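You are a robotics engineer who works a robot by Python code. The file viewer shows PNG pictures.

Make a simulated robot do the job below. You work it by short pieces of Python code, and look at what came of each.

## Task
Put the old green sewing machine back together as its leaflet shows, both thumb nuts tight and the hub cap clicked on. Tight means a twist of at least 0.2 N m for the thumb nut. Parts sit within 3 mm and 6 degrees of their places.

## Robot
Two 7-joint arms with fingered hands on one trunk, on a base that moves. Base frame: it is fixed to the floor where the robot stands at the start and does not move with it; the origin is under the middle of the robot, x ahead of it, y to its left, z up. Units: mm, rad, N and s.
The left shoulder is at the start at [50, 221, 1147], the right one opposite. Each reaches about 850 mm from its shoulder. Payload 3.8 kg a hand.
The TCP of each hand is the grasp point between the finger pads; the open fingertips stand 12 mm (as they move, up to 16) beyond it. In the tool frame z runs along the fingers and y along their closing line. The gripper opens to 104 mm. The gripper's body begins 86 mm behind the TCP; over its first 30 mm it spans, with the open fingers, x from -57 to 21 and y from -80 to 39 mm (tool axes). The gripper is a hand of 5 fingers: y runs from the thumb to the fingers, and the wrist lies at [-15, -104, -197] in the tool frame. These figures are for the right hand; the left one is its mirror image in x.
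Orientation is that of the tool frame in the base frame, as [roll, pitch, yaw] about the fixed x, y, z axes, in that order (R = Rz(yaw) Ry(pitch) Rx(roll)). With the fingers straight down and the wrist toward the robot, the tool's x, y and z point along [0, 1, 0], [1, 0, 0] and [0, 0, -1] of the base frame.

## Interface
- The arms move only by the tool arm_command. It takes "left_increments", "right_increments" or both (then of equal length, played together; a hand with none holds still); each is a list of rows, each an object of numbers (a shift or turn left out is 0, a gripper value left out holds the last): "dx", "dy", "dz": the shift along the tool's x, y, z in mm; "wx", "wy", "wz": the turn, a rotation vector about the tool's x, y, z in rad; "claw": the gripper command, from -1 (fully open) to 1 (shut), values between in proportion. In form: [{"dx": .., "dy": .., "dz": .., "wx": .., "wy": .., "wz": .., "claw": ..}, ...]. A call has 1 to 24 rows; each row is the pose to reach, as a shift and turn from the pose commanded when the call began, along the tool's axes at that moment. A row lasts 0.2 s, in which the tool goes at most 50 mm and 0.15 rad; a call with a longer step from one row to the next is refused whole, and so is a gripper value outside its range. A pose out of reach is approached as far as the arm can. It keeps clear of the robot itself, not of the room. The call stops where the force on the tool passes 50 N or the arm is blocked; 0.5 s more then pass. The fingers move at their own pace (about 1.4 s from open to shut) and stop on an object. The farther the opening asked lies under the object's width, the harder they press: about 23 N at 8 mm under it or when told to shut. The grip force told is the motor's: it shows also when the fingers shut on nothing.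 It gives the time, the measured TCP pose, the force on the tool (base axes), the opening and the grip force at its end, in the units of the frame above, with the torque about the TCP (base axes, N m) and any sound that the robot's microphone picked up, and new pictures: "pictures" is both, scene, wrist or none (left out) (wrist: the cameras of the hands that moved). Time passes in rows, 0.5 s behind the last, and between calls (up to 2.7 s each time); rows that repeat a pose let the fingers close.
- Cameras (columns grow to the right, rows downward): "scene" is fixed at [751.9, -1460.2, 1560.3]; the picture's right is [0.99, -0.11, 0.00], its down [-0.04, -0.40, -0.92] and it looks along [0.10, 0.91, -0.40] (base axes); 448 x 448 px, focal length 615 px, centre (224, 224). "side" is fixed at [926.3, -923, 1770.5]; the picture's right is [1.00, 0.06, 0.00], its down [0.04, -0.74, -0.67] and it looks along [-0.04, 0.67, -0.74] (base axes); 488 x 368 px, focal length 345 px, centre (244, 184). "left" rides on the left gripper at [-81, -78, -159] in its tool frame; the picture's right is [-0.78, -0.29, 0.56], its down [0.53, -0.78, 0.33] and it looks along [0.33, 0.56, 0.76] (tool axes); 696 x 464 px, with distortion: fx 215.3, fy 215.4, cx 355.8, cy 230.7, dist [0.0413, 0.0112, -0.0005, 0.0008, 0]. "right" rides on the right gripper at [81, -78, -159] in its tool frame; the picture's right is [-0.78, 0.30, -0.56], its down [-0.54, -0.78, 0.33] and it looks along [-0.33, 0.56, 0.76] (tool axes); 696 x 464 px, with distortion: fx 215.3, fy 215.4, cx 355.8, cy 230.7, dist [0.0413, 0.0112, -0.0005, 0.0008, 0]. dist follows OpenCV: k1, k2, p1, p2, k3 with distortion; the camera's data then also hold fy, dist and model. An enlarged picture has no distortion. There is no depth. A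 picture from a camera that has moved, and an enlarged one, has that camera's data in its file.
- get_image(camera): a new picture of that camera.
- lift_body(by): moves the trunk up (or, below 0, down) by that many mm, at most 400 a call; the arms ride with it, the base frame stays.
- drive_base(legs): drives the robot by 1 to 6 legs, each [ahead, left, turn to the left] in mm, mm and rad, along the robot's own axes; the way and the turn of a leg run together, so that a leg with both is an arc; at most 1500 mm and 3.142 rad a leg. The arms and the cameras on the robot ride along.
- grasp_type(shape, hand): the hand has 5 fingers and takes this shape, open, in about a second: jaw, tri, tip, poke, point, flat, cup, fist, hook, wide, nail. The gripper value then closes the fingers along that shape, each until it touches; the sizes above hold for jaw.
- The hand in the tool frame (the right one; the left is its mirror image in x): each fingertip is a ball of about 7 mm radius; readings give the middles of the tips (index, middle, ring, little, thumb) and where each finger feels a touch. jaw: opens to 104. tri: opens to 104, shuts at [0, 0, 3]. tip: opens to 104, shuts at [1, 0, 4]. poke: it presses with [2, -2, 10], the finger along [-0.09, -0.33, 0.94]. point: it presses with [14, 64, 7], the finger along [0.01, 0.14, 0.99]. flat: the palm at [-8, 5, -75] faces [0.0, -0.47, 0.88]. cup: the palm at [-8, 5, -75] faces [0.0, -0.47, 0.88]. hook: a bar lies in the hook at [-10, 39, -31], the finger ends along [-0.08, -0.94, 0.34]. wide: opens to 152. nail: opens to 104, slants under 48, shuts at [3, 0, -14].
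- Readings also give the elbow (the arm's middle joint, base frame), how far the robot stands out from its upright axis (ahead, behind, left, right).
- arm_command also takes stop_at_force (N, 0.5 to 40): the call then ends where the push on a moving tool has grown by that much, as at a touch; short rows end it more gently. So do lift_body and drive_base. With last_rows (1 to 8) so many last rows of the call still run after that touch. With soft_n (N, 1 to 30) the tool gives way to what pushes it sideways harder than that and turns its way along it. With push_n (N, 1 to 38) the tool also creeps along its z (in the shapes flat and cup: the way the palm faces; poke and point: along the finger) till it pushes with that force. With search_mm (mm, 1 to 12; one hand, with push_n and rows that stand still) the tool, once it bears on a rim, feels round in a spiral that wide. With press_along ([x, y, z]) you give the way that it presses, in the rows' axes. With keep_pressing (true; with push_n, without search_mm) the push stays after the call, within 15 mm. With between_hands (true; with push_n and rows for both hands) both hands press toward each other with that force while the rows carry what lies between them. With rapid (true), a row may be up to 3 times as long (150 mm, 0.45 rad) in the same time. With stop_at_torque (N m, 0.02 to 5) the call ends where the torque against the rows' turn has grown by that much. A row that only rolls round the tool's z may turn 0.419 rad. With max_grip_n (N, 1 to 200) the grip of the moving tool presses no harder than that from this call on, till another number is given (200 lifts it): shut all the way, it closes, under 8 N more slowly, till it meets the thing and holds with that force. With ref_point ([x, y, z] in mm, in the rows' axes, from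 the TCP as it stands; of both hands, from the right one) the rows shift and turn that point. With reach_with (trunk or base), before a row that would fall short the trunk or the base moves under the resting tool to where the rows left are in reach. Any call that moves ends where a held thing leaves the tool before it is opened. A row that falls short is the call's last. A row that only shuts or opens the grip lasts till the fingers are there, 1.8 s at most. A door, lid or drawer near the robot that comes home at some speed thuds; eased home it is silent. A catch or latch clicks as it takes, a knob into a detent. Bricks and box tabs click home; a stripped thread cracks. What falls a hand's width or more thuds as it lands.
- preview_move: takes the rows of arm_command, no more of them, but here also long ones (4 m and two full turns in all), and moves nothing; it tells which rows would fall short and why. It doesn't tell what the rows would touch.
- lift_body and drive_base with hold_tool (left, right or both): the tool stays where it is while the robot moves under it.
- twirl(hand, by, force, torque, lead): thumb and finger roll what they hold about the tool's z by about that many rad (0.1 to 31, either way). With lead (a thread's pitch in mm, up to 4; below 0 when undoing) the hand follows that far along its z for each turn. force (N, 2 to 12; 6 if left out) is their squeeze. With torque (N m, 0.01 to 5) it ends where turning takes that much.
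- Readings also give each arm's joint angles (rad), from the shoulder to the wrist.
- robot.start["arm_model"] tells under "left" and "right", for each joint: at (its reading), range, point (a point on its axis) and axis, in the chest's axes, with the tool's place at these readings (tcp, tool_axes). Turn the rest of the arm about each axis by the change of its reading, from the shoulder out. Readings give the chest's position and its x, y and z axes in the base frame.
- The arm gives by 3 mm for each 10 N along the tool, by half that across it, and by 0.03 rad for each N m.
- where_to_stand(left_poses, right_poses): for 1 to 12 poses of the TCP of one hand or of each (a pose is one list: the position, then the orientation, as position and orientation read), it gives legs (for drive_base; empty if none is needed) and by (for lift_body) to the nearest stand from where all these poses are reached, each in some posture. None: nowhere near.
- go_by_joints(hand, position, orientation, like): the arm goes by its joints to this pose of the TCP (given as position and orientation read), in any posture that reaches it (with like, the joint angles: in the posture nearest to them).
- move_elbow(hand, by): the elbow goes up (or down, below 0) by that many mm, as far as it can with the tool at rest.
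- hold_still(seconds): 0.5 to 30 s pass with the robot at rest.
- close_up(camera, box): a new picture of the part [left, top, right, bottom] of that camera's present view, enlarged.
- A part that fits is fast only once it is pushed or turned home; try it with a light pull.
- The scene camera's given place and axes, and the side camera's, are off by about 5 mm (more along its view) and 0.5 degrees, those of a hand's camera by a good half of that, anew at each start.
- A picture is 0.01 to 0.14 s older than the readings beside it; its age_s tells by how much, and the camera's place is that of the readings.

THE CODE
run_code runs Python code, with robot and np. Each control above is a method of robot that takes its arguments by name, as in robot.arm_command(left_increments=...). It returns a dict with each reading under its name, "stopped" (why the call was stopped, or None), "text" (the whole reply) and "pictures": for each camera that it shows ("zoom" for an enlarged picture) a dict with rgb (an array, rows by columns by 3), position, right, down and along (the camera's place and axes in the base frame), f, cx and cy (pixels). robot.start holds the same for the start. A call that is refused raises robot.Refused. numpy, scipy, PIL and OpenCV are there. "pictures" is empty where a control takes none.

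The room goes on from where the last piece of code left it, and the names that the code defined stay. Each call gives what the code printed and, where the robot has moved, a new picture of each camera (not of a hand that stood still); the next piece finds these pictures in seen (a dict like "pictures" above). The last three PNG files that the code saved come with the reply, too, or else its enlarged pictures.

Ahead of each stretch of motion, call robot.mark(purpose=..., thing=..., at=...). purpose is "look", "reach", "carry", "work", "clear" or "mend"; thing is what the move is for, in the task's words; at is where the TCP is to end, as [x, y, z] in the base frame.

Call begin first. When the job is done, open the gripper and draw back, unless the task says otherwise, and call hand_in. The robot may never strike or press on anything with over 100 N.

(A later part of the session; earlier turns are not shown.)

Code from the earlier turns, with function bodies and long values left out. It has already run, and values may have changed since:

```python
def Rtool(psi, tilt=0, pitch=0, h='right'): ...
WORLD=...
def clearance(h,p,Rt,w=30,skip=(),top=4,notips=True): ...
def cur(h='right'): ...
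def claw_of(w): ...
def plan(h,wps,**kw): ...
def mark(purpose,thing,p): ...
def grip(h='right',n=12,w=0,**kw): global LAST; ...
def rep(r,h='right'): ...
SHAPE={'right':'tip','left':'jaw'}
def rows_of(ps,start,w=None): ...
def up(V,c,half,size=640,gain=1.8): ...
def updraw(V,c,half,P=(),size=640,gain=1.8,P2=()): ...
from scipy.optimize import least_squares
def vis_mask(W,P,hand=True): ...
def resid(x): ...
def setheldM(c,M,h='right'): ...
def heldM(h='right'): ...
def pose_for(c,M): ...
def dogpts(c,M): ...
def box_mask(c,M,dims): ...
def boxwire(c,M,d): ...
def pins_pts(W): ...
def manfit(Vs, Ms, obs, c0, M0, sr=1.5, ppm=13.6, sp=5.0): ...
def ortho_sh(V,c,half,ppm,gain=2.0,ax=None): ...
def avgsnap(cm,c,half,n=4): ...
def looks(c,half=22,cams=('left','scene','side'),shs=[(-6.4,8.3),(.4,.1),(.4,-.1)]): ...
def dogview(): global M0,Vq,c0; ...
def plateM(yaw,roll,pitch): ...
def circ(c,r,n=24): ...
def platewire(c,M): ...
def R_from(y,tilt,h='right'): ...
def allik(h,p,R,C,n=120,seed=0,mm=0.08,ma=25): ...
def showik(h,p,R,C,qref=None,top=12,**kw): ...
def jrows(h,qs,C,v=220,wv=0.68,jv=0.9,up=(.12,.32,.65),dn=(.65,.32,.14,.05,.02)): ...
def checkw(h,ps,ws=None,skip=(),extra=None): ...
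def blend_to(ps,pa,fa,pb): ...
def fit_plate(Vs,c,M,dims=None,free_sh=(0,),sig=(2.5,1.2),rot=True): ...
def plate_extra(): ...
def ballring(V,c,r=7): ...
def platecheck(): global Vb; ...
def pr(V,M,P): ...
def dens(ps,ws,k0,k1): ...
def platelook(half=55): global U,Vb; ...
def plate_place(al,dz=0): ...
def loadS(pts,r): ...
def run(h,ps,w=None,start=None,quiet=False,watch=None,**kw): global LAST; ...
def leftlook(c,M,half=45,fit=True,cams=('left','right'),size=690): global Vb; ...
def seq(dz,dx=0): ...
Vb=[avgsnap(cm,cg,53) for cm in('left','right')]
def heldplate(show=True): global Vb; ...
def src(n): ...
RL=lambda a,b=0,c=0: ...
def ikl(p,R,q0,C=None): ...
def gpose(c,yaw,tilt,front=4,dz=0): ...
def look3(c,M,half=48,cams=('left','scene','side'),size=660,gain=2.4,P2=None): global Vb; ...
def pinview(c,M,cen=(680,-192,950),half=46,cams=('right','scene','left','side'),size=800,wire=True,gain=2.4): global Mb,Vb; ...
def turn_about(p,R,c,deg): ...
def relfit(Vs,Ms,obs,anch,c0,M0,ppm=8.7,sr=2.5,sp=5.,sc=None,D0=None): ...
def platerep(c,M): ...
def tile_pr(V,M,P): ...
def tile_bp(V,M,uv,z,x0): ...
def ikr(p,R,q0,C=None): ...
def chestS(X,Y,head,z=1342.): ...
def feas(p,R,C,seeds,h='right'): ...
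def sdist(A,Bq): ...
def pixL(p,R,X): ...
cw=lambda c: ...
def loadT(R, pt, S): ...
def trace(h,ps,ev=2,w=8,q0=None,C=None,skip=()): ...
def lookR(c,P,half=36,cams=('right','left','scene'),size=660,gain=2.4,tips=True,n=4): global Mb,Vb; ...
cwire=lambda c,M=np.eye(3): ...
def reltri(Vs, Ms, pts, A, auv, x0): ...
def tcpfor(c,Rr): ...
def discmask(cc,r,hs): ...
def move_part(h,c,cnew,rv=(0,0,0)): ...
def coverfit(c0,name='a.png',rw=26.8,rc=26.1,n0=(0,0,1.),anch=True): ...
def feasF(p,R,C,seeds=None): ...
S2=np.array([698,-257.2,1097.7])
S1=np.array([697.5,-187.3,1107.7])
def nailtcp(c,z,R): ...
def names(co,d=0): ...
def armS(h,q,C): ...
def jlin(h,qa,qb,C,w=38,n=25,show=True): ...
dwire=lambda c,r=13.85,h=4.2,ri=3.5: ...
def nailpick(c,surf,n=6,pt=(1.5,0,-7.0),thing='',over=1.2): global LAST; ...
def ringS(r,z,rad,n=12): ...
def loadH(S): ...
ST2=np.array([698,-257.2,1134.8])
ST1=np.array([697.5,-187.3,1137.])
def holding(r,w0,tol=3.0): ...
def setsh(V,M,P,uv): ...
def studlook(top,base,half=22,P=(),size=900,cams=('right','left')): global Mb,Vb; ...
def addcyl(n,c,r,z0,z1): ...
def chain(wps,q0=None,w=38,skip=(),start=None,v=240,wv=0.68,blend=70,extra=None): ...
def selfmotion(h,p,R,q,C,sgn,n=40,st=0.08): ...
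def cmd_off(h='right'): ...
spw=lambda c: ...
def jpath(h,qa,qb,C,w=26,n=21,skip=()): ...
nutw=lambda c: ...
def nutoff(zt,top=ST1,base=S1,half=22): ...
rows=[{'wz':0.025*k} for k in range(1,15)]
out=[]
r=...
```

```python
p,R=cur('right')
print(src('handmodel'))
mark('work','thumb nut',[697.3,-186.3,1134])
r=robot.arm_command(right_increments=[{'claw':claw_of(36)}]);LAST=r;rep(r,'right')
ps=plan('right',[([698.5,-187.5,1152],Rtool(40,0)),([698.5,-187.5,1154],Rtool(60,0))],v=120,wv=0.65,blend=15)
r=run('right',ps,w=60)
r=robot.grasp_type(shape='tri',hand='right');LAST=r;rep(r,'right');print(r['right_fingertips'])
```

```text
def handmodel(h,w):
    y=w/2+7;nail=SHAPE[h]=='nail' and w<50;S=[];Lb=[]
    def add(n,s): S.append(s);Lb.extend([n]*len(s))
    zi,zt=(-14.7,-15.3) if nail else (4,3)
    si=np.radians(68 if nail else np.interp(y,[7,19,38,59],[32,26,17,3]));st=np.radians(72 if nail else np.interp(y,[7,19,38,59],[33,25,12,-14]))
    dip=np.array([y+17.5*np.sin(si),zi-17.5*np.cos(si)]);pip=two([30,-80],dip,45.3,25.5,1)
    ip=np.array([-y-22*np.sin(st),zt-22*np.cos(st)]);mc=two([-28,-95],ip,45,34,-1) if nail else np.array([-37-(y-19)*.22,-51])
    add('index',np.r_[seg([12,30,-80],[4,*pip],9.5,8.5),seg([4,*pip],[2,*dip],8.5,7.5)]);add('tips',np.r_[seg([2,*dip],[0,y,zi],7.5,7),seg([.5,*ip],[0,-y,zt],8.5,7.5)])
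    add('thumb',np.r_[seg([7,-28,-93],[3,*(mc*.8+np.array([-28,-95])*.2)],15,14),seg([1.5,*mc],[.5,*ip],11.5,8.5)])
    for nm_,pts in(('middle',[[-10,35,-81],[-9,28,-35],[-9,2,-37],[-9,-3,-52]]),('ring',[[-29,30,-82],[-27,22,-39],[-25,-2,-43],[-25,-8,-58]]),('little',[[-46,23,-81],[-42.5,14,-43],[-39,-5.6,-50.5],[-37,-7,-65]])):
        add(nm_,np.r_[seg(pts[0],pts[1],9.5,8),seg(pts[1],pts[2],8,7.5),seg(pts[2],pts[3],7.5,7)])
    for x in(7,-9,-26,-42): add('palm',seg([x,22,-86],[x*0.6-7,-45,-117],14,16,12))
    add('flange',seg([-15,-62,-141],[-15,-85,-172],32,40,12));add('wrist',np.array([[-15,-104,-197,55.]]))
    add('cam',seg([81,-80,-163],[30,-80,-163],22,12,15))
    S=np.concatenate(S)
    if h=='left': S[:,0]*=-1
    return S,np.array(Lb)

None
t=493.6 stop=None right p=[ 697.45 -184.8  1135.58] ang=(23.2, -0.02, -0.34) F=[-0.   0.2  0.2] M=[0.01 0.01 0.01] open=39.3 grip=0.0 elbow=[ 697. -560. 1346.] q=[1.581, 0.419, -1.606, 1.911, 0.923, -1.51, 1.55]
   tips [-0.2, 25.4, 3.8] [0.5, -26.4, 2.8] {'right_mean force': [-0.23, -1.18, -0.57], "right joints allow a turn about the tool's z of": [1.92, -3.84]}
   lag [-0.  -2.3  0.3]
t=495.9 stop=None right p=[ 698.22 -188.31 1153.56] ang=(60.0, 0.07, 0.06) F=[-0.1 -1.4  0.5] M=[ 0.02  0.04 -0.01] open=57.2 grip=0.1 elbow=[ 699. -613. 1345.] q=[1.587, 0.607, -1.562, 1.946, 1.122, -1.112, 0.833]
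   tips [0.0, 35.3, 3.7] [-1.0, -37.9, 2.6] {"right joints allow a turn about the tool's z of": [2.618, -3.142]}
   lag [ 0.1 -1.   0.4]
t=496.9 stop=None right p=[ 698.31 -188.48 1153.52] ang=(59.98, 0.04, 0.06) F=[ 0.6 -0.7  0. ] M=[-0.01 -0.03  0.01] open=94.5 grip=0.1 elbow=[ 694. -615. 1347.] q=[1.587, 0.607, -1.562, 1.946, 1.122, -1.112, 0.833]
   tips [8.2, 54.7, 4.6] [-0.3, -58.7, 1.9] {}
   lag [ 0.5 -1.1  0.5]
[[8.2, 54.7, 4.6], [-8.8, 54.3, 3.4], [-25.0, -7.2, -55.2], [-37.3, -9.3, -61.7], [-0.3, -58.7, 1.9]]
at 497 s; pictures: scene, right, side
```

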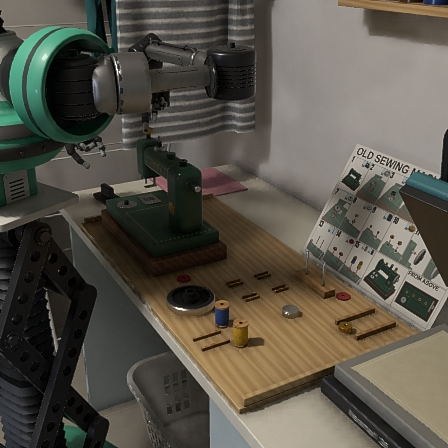

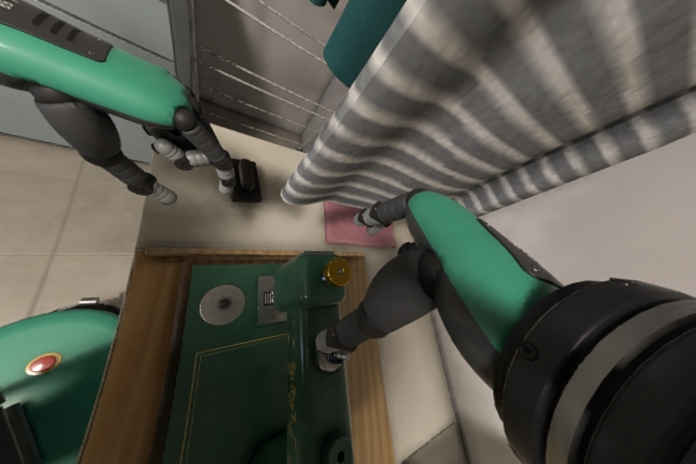

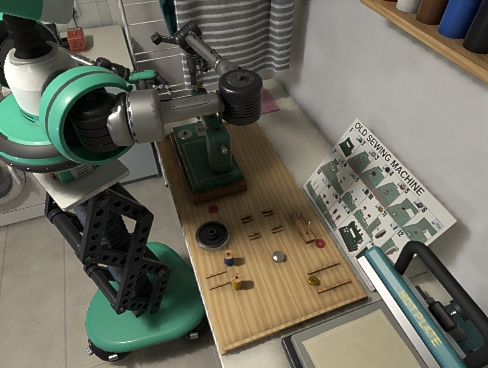

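```python
SHAPE['right']='tri'
ps=plan('right',[([697.3,-186.6,1134.2],Rtool(53,0))],n=6)
r=run('right',ps,w=38)
print(r['right_fingertips'])
nutoff(1136.3,half=28)
```

```text
t=500.6 stop=None right p=[ 697.99 -186.25 1133.55] ang=(52.88, -0.04, 0.1) F=[-0.3 -0.3  0.9] M=[ 0.02 -0.01 -0.01] open=36.8 grip=0.2 elbow=[ 696. -605. 1339.] q=[1.559, 0.576, -1.587, 1.955, 1.014, -1.164, 1.007]
   tips [9.0, 25.3, 4.1] [0.3, -27.9, 3.4] {"right joints allow a turn about the tool's z of": [2.443, -3.316]}
   lag [-0.6 -1.5  1.5]
[[9.0, 25.3, 4.1], [-9.7, 26.2, 3.8], [-25.0, -7.2, -55.2], [-35.7, -7.7, -61.8], [0.3, -27.9, 3.4]]
[array([444., 305.]), array([435., 300.]), array([447., 295.])]
at 501 s; pictures: scene, right, side, a.png
```

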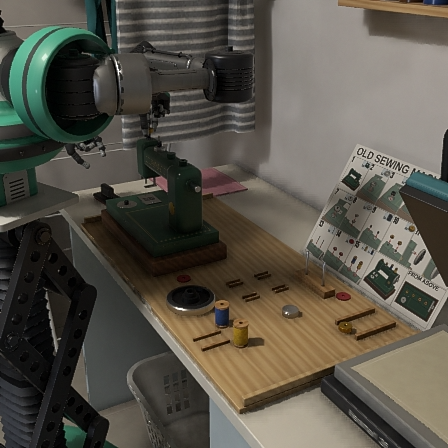

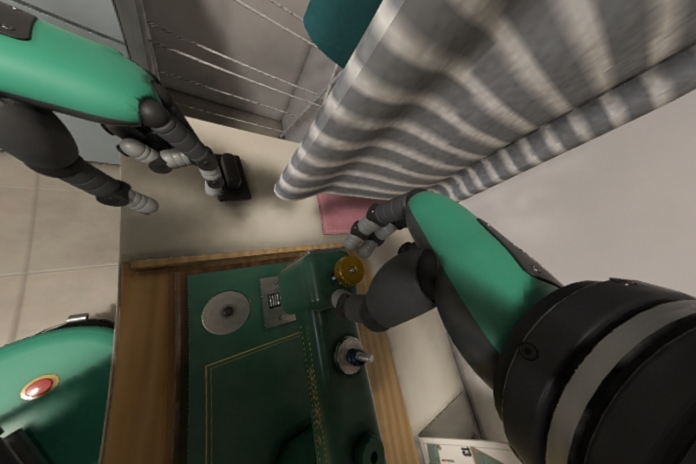

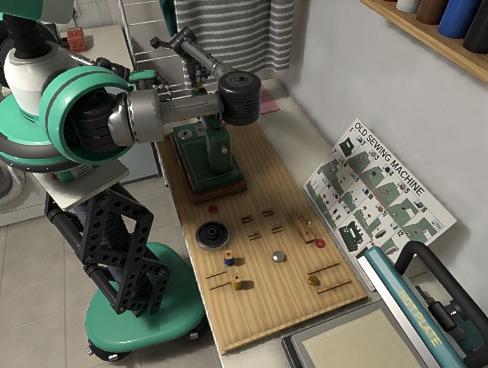

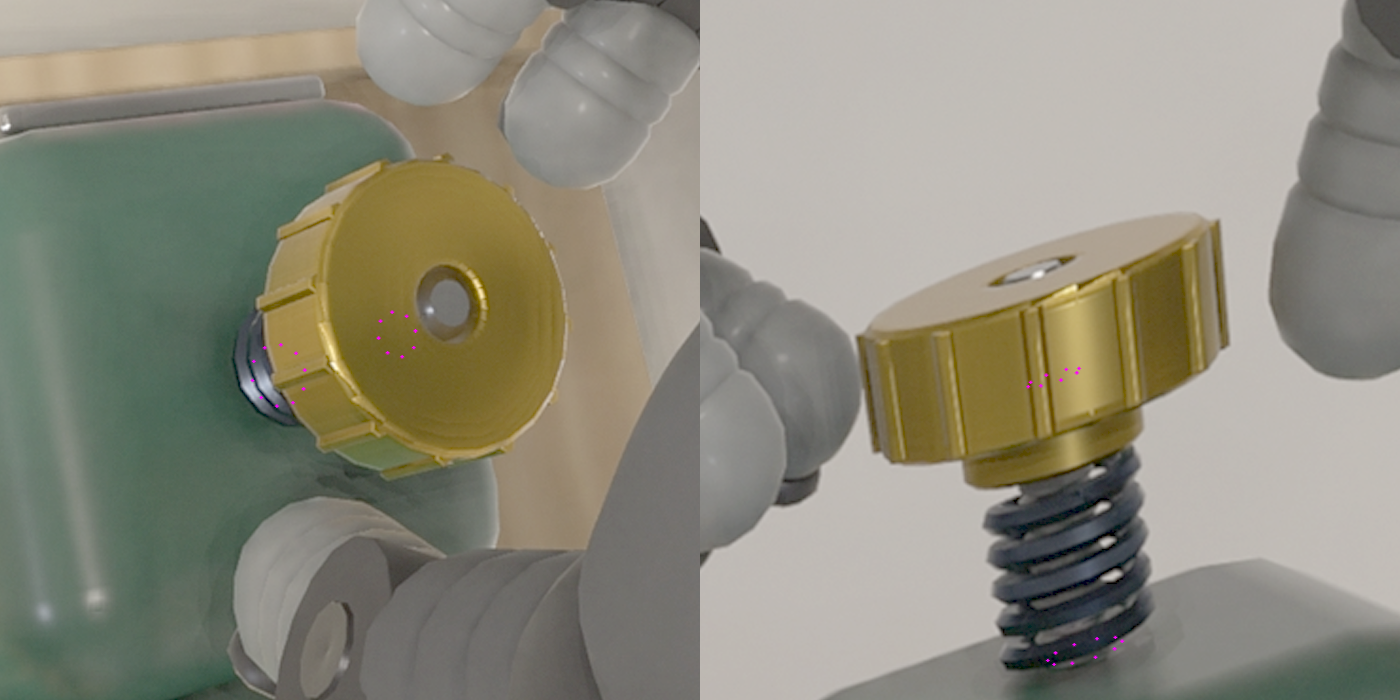

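```python
r=grip('right',200);print(r['right_fingertips'])
rows=[{'wz':0.03*k} for k in range(1,15)]
r=robot.arm_command(right_increments=rows,stop_at_torque=0.30);LAST=r;rep(r,'right');print(r['right_fingertips'])
nutoff(1136.3,half=28)
```

```text
t=501.9 stop=None right p=[ 697.8  -186.02 1133.8 ] ang=(52.95, -0.05, 0.14) F=[-0.8  1.5  0.3] M=[ 0.05 -0.06  0.02] open=16.1 grip=16.1 elbow=[ 696. -605. 1339.] q=[1.559, 0.576, -1.587, 1.955, 1.014, -1.162, 1.007]
   tips [10.3, 13.3, 4.7] [-1.2, -19.0, 2.5] {'right_mean force': [-0.12, 0.63, 0.29], 'right_touch': [[6.8, 9.6, 4.9], [-7.3, 9.0, 3.4], None, None, [0.0, -14.0, 3.4]], "right joints allow a turn about the tool's z of": [2.443, -3.316]}
   lag [-0.2 -1.8  1.1]
[[10.3, 13.3, 4.7], [-8.8, 13.7, 3.8], [-25.0, -7.1, -56.6], [-36.3, -7.7, -63.9], [-1.2, -19.0, 2.5]]
t=506.2 stop=None right p=[ 700.37 -191.7  1133.43] ang=(28.79, 0.27, 0.27) F=[ 3.3 -9.3  1.9] M=[ 0.02 -0.04  0.08] open=11.4 grip=23.1 elbow=[ 698. -576. 1340.] q=[1.546, 0.464, -1.593, 1.941, 0.887, -1.454, 1.452]
   tips [4.9, 16.0, 5.4] [-0.9, -16.9, 3.3] {'right_touch': [[4.9, 10.7, 4.9], [-4.5, 4.5, 0.7], None, None, [2.0, -12.4, 2.8]], "right joints allow a turn about the tool's z of": [2.094, -3.84]}
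   lag [-2.8  4.2  1.6]
[[4.9, 16.0, 5.4], [-9.1, 7.3, 1.2], [-25.3, -4.9, -65.3], [-37.1, -6.8, -70.2], [-0.9, -16.9, 3.3]]
[array([488., 341.]), array([480., 336.]), array([492., 331.])]
at 506 s; pictures: scene, right, side, a.png
```

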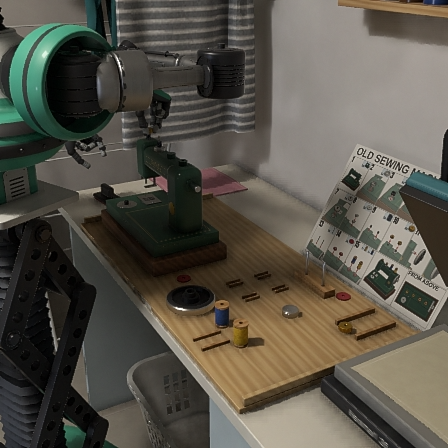

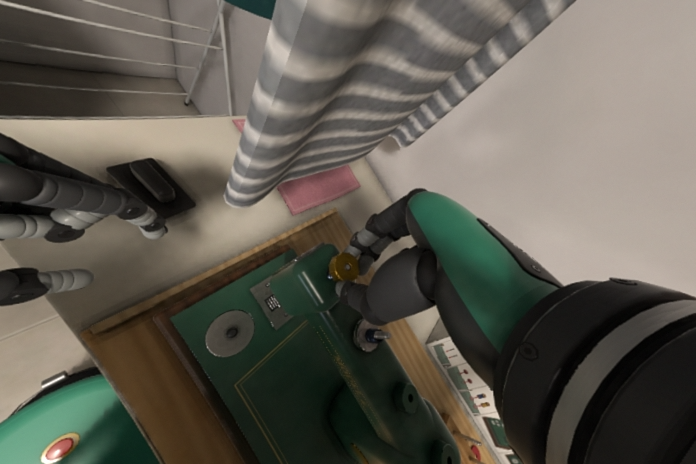

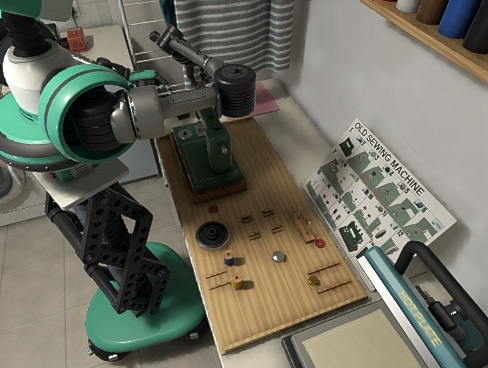

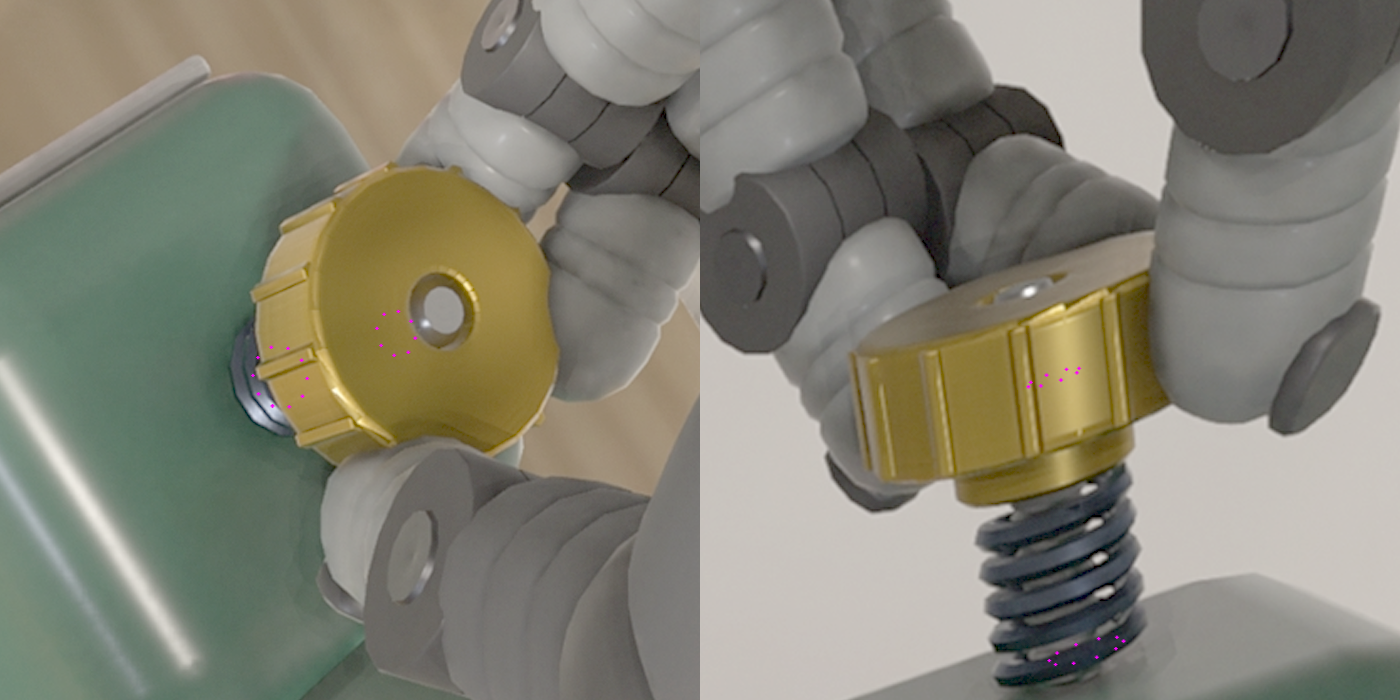

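```python
addcyl('nut1',ST1,13.6,1122,1137)
for k in ['rail1','rail2','rail3','rail4','nutB','cap','pinA','pinB','holder','feltB','ledgeR','pressbase','presslid','blue','yellow']: print(k,WORLD[k])
nB=np.array([817.7,-863,886.8])
p,R=cur('right')
for psi in (-25,-15,-5,5):
    Rn=Rtool(psi,0)
    wps=[(p+[0,0,42],R),([760,-370,1175],Rtool(33,0)),([820,-520,1090],Rtool(22,0)),([770,-740,1010],Rtool(2,0)),(nB+[-5,5,70],Rn),(nB+[0,0,28],Rn)]
    ps,Q,info=chain(wps,w=42,skip=('nutB','nut1','stud1','spr1'));print(psi,info,[clearance('right',nB+[0,0,-1],Rn,36,('nutB',),3)])
```

```text
rail1 ([778, -676, 860], [814, -657.5, 881], 0)
rail2 ([703, -676, 860], [739, -657.5, 881], 0)
rail3 ([703, -607, 860], [739, -588, 881], 0)
rail4 ([778, -607, 860], [814, -588, 881], 0)
nutB ([804.7, -876, 860], [830.7, -850, 887], 7.8)
cap ([741, -778, 860], [775, -744, 886], 8)
pinA ([866.5, -666, 880], [873, -659, 949], 0)
pinB ([867, -726, 880], [873.5, -719, 949], 0)
holder ([855, -749, 860], [886, -636, 890.5], 0)
feltB ([882.5, -775, 870], [914.5, -743, 876.7], 3.3500000000000227)
ledgeR ([530, -956, 862], [937, -946, 886.5], 0)
pressbase (array([  638.8, -1351. ,   852.3]), array([1098.8, -976. ,  927.3]), 0)
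presslid (array([  738.8, -1301. ,  1062.3]), array([1148.8, -976. , 1422.3]), 0)
blue (array([ 601.8, -740. ,  862.3]), array([ 630.8, -711. ,  921.3]), 5)
yellow (array([ 599.8, -815. ,  862.3]), array([ 628.8, -786. ,  921.3]), 5)
-25 {'n': 24, 'err': 0.0, 'm': 0.22, 'dq': 0.18, 'q6min': 0.53, 'arm': (111, 'presslid'), 'hand': ('tips/stud2', 29.8), 'end': [1.45, 1.84, -2.18, 1.69, 0.58, -0.53, 1.49]} [[('index/board', 17.7), ('thumb/board', 22.2), ('index/table', 30.4)]]
-15 {'n': 24, 'err': 0.0, 'm': 0.23, 'dq': 0.17, 'q6min': 0.38, 'arm': (95, 'presslid'), 'hand': ('tips/stud2', 29.8), 'end': [1.42, 1.85, -2.16, 1.66, 0.66, -0.38, 1.27]} [[('index/board', 17.7), ('thumb/board', 22.2), ('index/table', 30.4)]]
-5 {'n': 24, 'err': 0.0, 'm': 0.23, 'dq': 0.17, 'q6min': 0.22, 'arm': (77, 'presslid'), 'hand': ('tips/stud2', 29.8), 'end': [1.3, 1.84, -2.08, 1.61, 0.88, -0.22, 0.94]} [[('index/board', 17.7), ('thumb/board', 22.2), ('index/table', 30.4)]]
5 {'n': 24, 'err': 0.0, 'm': 0.23, 'dq': 0.43, 'q6min': 0.1, 'arm': (59, 'presslid'), 'hand': ('tips/stud2', 29.8), 'end': [1.12, 1.81, -1.96, 1.55, 1.86, -0.1, -0.12]} [[('index/board', 17.7), ('thumb/board', 22.2), ('index/table', 30.4)]]
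at 506 s; pictures: none, as the robot has not moved
```

```python
nutw=lambda c:np.r_[circ(c,13,24)[0],circ(np.array(c)-[0,0,10],13,24)[0],circ(c,3,8)[0]]
lookR(nB+[30,0,-5],nutw(nB),half=90,cams=('scene','side'),size=900,tips=False)
```

```text
at 506 s; pictures: a.png
```

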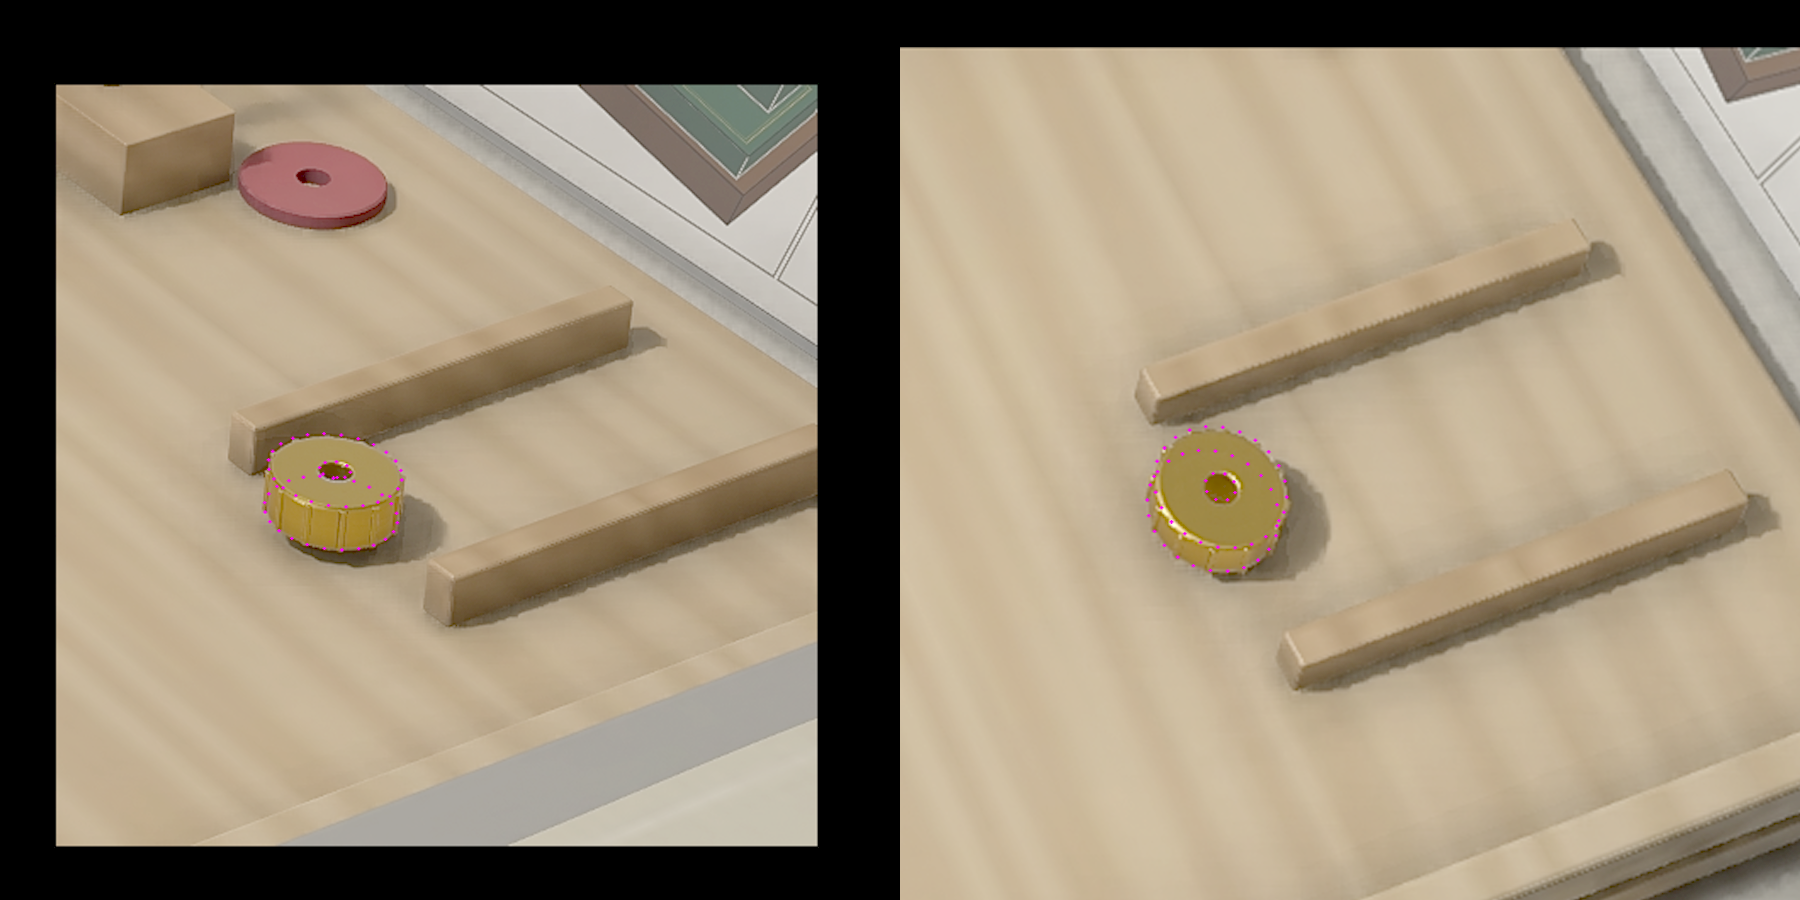

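```python
def tri2(u0,u1,x0):
    s=least_squares(lambda x:np.r_[tile_pr(Vb[0],Mb[0],x)-u0,tile_pr(Vb[1],Mb[1],x)-u1],np.array(x0,float));return s.x.round(1),s.fun.round(0)
print(tri2((254,428),(255,394),nB),tri2((632,303),(689,245),nB),tri2((453,578),(402,663),nB),tri2((429,561),(386,633),nB),tri2((232,413),(243,370),nB))
```

```text
(array([ 816.4, -839.5,  883.6]), array([-2., -0.,  2.,  0.])) (array([ 915.9, -839.9,  883. ]), array([-1., -0.,  1.,  0.])) (array([ 816.3, -900.3,  883.9]), array([-0., -0.,  0.,  0.])) (array([ 816.2, -893.7,  883.9]), array([ 1.,  0., -1., -0.])) (array([ 816. , -833.8,  884. ]), array([ 1.,  0., -1., -0.]))
at 506 s; pictures: none, as the robot has not moved
```

```python
WORLD['rail5']=([816,-839.7,860],[916,-833.6,884],0);WORLD['rail6']=([816,-900.3,860],[916,-893.7,884],0)
mark('clear','thumb nut',cur('right')[0]+[0,0,42])
r=robot.arm_command(right_increments=[{'claw':claw_of(42)}]);LAST=r;rep(r,'right')
p,R=cur('right');Rn=Rtool(-15,0)
wps=[(p+[0,0,48],R),([760,-370,1178],Rtool(30,0)),([815,-520,1090],Rtool(18,0)),([780,-740,1015],Rtool(-3,0)),(nB+[-5,8,75],Rn),(nB+[0,0,30],Rn)]
ps,Q,info=chain(wps,w=42,skip=('nutB',));print(info)
hc=checkw('right',ps,None,skip=('nutB',))
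if min(c[1] for c in hc[3:])>12 and info['err']<1:
    mark('reach','thumb nut',nB+[0,0,-1])
    r=run('right',ps)
    print(Q[-1].round(2))
```

```text
t=509.1 stop=None right p=[ 700.42 -193.65 1132.85] ang=(28.8, 0.28, 0.28) F=[-0.4  1.1  0.1] M=[-0.02 -0.05 -0.04] open=41.6 grip=0.1 elbow=[ 696. -575. 1339.] q=[1.545, 0.476, -1.593, 1.95, 0.887, -1.452, 1.45]
   tips [7.5, 27.5, 3.6] [-0.3, -28.6, 2.4] {'right_mean force': [0.07, -0.26, 0.15], "right joints allow a turn about the tool's z of": [2.094, -3.84]}
   lag [-3.1  6.1  1.8]
{'n': 24, 'err': 0.0, 'm': 0.21, 'dq': 0.17, 'q6min': 0.37, 'arm': (95, 'presslid'), 'hand': ('tips/rail6', 30.1), 'end': [1.37, 1.85, -2.12, 1.66, 0.66, -0.37, 1.28]}
24 rows; hand [6, 13, 32, 35, 45, 59, 58, 51, 42, 62, 94, 118, 124, 98, 89, 76, 76, 89, 68, 50, 38, 32, 30, 30] ('tips/nut1', 6.2) arm (95, 'presslid') ikerr 0.0 margin 0.21 end [ 1.37  1.83 -2.15  1.65  0.61 -0.36  1.34]
  steps 46 0.073 every row is in reach
t=514.3 stop=None right p=[ 813.55 -853.51  913.23] ang=(-15.18, 0.08, -0.55) F=[ 0.8 -0.7  0.1] M=[-0.03  0.05 -0.01] open=41.6 grip=0.0 elbow=[ 481. -876. 1341.] q=[1.363, 1.817, -2.147, 1.663, 0.586, -0.375, 1.375]
   tips [7.5, 27.5, 3.6] [-0.3, -28.6, 2.4] {"right joints allow a turn about the tool's z of": [2.793, -0.175]}
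   lag [ 0.9 -2.   0.8]
[ 1.37  1.85 -2.12  1.66  0.66 -0.37  1.28]
at 514 s; pictures: scene, right, side
```

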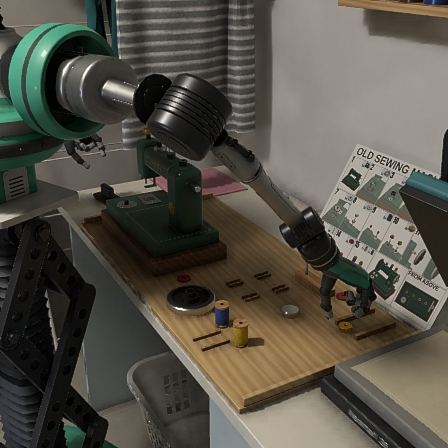

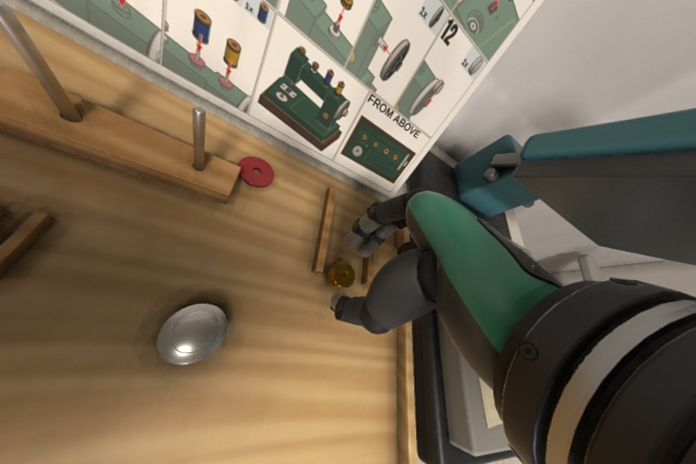

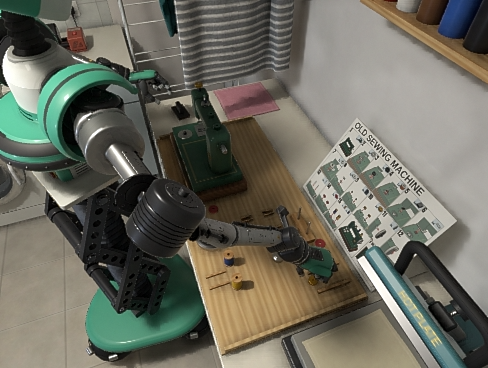

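```python
r=robot.grasp_type(shape='tip',hand='right');LAST=r;SHAPE['right']='tip';rep(r,'right')
lookR(nB,nutw(nB),half=36,cams=('right','scene','side'),size=640)
```

```text
t=515.2 stop=None right p=[ 813.67 -853.63  913.48] ang=(-15.19, 0.09, -0.53) F=[ 1.  -1.   0.7] M=[0.02 0.02 0.  ] open=98.2 grip=0.1 elbow=[ 480. -878. 1343.] q=[1.363, 1.819, -2.147, 1.663, 0.585, -0.375, 1.375]
   tips [0.3, 58.3, 2.6] [-0.1, -58.9, 2.5] {}
   lag [ 0.6 -2.3  0.9]
at 515 s; pictures: scene, right, side, a.png
```

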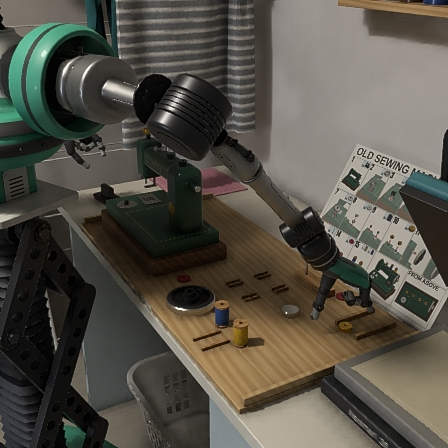

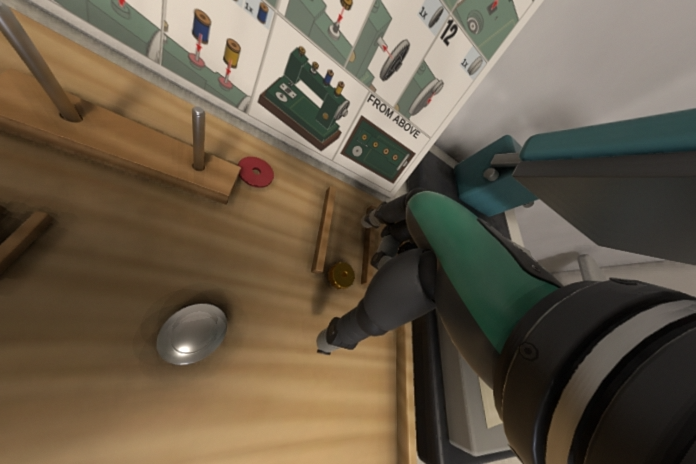

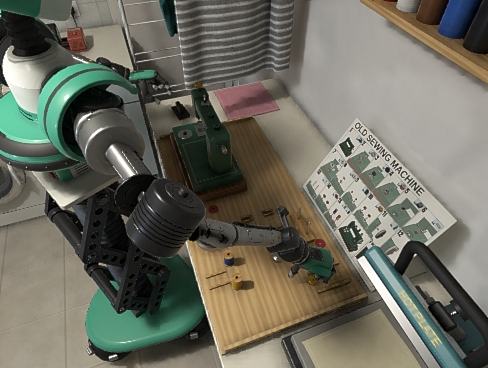

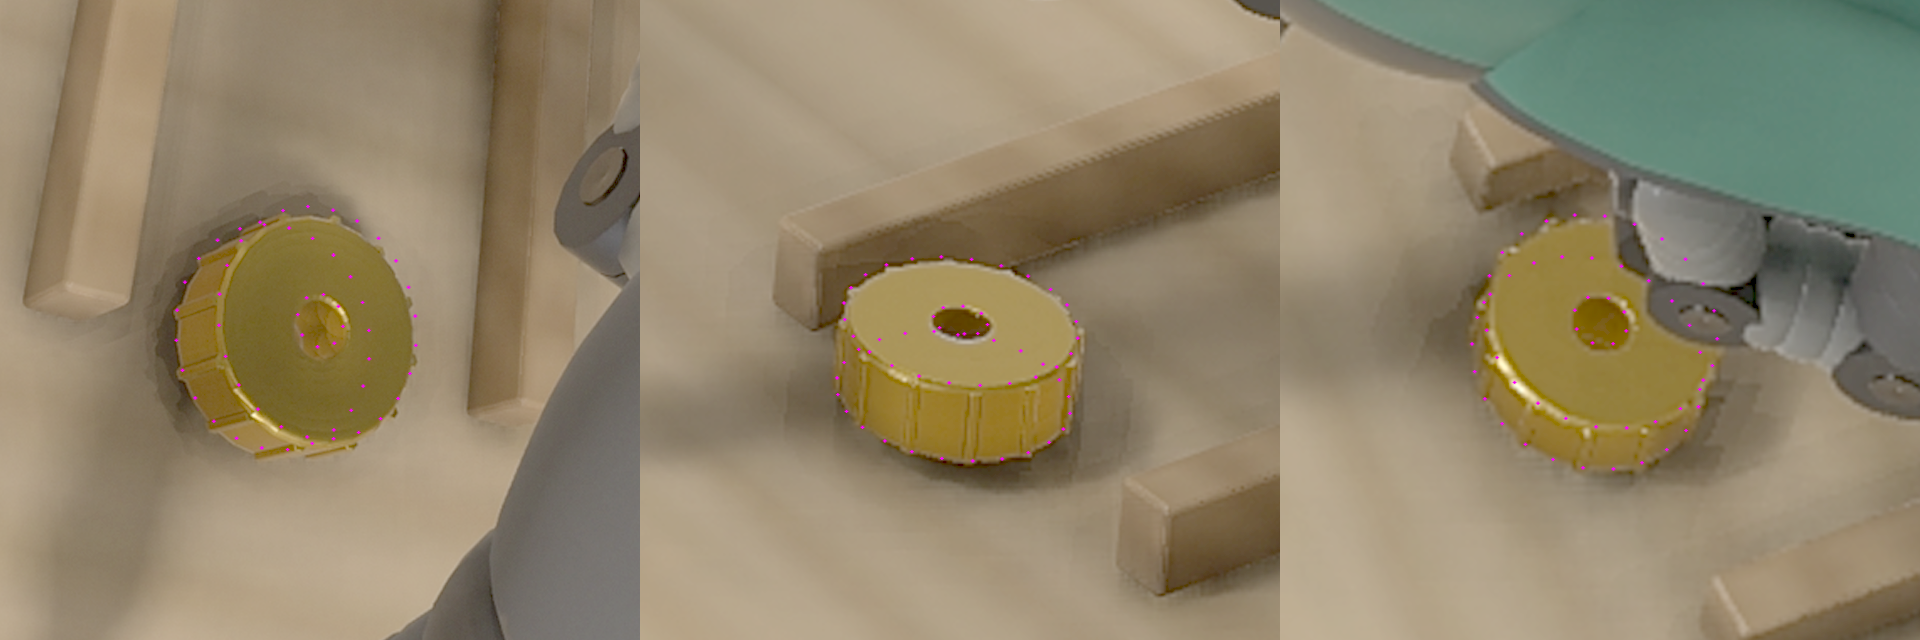

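```python
p,R=cur('right')
n0=tile_bp(Vb[0],Mb[0],(322,328),886.8,nB);print(n0.round(1),(R.T@(n0-p)).round(1))
Rn=Rtool(-15,0)
pe=np.array([n0[0],n0[1],886.3])-Rn@np.array([-0.3,-0.3,0])
ps=[(p+(pe+[0,0,18]-p)*f,Rn) for f in (0.2,0.5,0.8,0.95)]+[(pe+[0,0,d],Rn) for d in (14,9,5,2,0.6,0)]
r=run('right',ps,w=38,stop_at_force=4)
lookR(n0,nutw(n0),half=36,cams=('right','scene'),size=700)
p,R=cur('right');print([tile_pr(Vb[0],Mb[0],p+R@np.array([x,y,-(886.8-p[2])])).round(0) for x,y in ((0,0),(1,0),(0,1))])
```

```text
[ 816.9 -863.4  886.8] [-8.5  5.9 26.6]
t=517.5 stop=None right p=[ 817.83 -863.16  886.02] ang=(-14.56, -0.23, 0.05) F=[ 0.1  0.3 -0.9] M=[ 0.02 -0.03  0.03] open=38.1 grip=0.0 elbow=[ 503. -866. 1337.] q=[1.381, 1.721, -2.272, 1.545, 0.37, -0.279, 1.649]
   tips [-0.3, 26.4, 4.0] [-0.4, -27.2, 2.8] {"right joints allow a turn about the tool's z of": [2.618, -1.571]}
   lag [ 0.1 -2.1  0.7]
[array([349., 340.]), array([342., 336.]), array([352., 332.])]
at 518 s; pictures: scene, right, side, a.png
```

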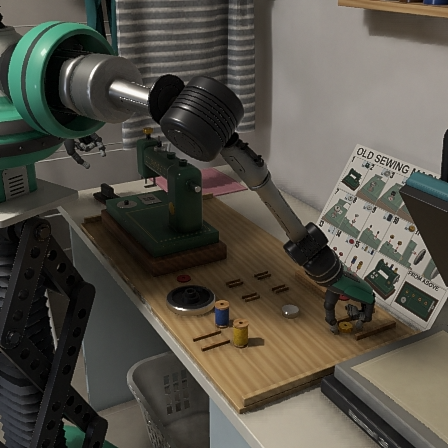

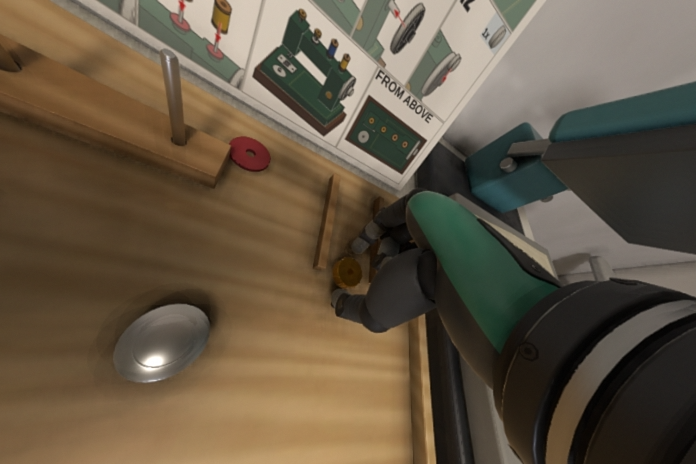

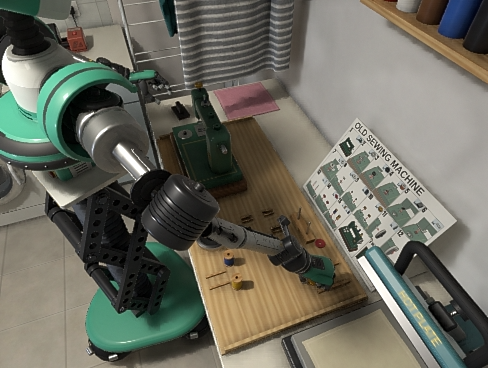

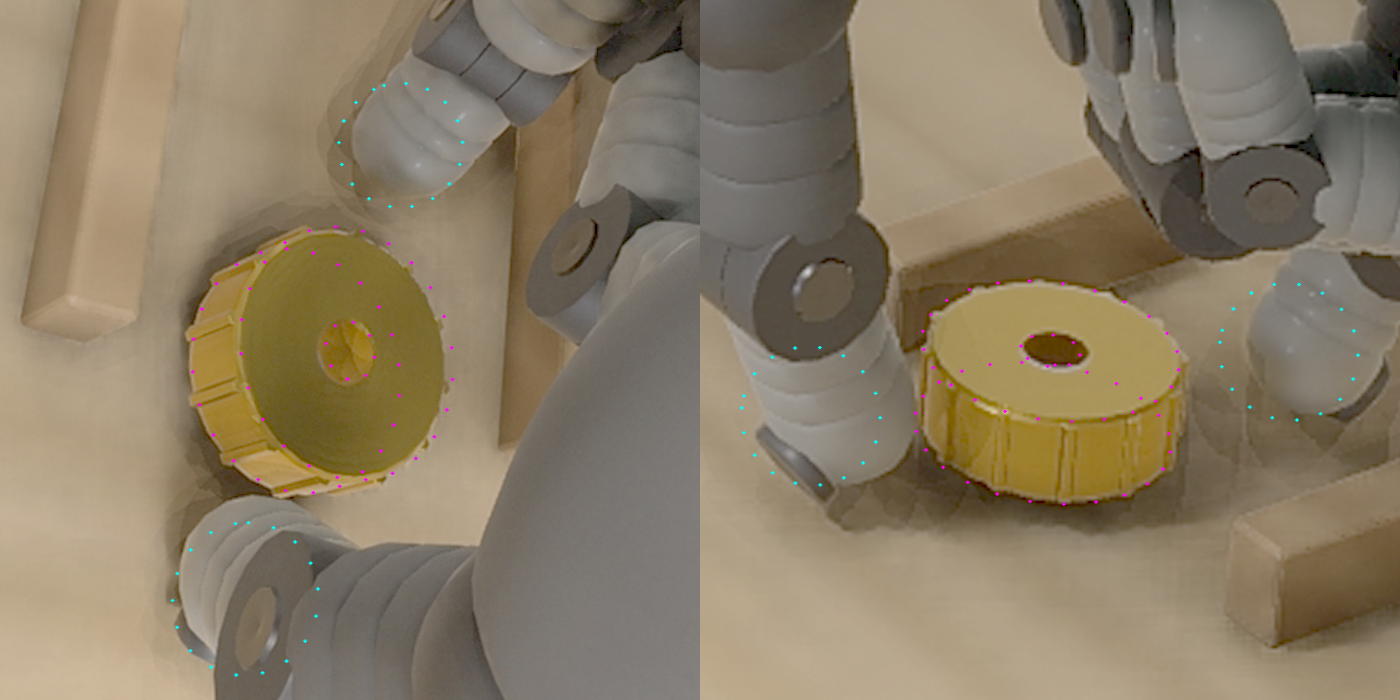

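```python
r=grip('right',8)
p,R=cur('right')
ct=np.array([-0.2,-0.5,-(886.8-p[2])]);HELD=dict(c=ct,n=np.array([0,0,-1.]),M=np.eye(3))
Rs=Rtool(50,0);pe=tcpfor(ST2+[0,0,11+14],Rs)
wps=[(p+[0,0,90],R),([790,-740,1030],Rtool(-3,0)),([815,-520,1105],Rtool(18,0)),([760,-360,1190],Rtool(38,0)),(pe+[0,0,20],Rs),(pe,Rs)]
ps,Q,info=chain(wps,w=22,skip=('nutB',),v=200);print(info)
hc=checkw('right',ps,None,skip=('nutB',),extra=np.array([[0,0,4,10.]]))
print(Q[::4].round(2))
if holding(r,22,2.5) and min(c[1] for c in hc[2:])>5 and info['err']<1:
    mark('carry','thumb nut',pe)
    r=run('right',ps,watch=0.5);WORLD.pop('nutB',None)
    studlook(ST2+[0,0,8],S2,half=26,cams=('right','left','scene'),size=750)
```

```text
t=519.0 stop=None right p=[ 817.57 -863.32  886.14] ang=(-14.6, -0.21, 0.04) F=[-0.1  0.8 -0.3] M=[-0.02 -0.04  0.04] open=19.7 grip=7.8 elbow=[ 503. -866. 1337.] q=[1.381, 1.723, -2.271, 1.546, 0.372, -0.281, 1.648]
   tips [1.3, 15.4, 4.1] [-0.5, -18.6, 2.9] {'right_mean force': [-0.16, 0.2, 0.12], 'right_touch': [[1.5, 11.6, 4.4], None, None, None, [1.1, -14.1, 2.9]], "right joints allow a turn about the tool's z of": [2.618, -1.571]}
   lag [ 0.4 -1.7  0.7]
{'n': 26, 'err': 0.0, 'm': 0.22, 'dq': 0.16, 'q6min': 0.31, 'arm': (94, 'presslid'), 'hand': ('tips/stud2', 17.5), 'end': [1.43, 0.8, -1.37, 2.17, 1.02, -1.31, 0.95]}
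26 rows; hand [4, 18, 40, 61, 83, 96, 86, 89, 102, 109, 124, 144, 122, 99, 74, 58, 60, 69, 73, 68, 46, 29, 19, 13, 10, 10] ('load/board', 4.4) arm (94, 'presslid') ikerr 0.0 margin 0.23 end [ 1.44  0.8  -1.42  2.16  1.   -1.28  0.97]
  steps 38 0.07 every row is in reach
[[ 1.33  1.77 -2.18  1.59  0.48 -0.31  1.52]
 [ 1.16  1.99 -1.78  1.89  0.86 -0.48  1.07]
 [ 1.19  1.99 -1.61  2.23  0.85 -0.72  1.04]
 [ 1.26  1.68 -1.44  2.29  0.95 -0.99  0.99]
 [ 1.38  1.33 -1.32  2.28  1.07 -1.23  0.92]
 [ 1.46  0.91 -1.32  2.2   1.09 -1.34  0.93]
 [ 1.43  0.8  -1.37  2.17  1.02 -1.32  0.95]]
t=525.0 stop=None right p=[ 698.84 -256.14 1160.05] ang=(49.91, -0.18, 0.16) F=[-0.1  0.2 -0.6] M=[-0.05  0.02  0.  ] open=19.6 grip=7.8 elbow=[ 685. -674. 1314.] q=[1.393, 0.801, -1.36, 2.169, 0.997, -1.306, 0.948]
   tips [1.3, 15.4, 4.1] [0.9, -19.0, 3.2] {'right_touch': [[1.7, 12.4, 3.6], None, None, None, [1.3, -12.9, 2.8]], "right joints allow a turn about the tool's z of": [2.618, -3.665]}
   lag [ 0.7 -2.   1. ]
at 525 s; pictures: scene, right, side, a.png
```

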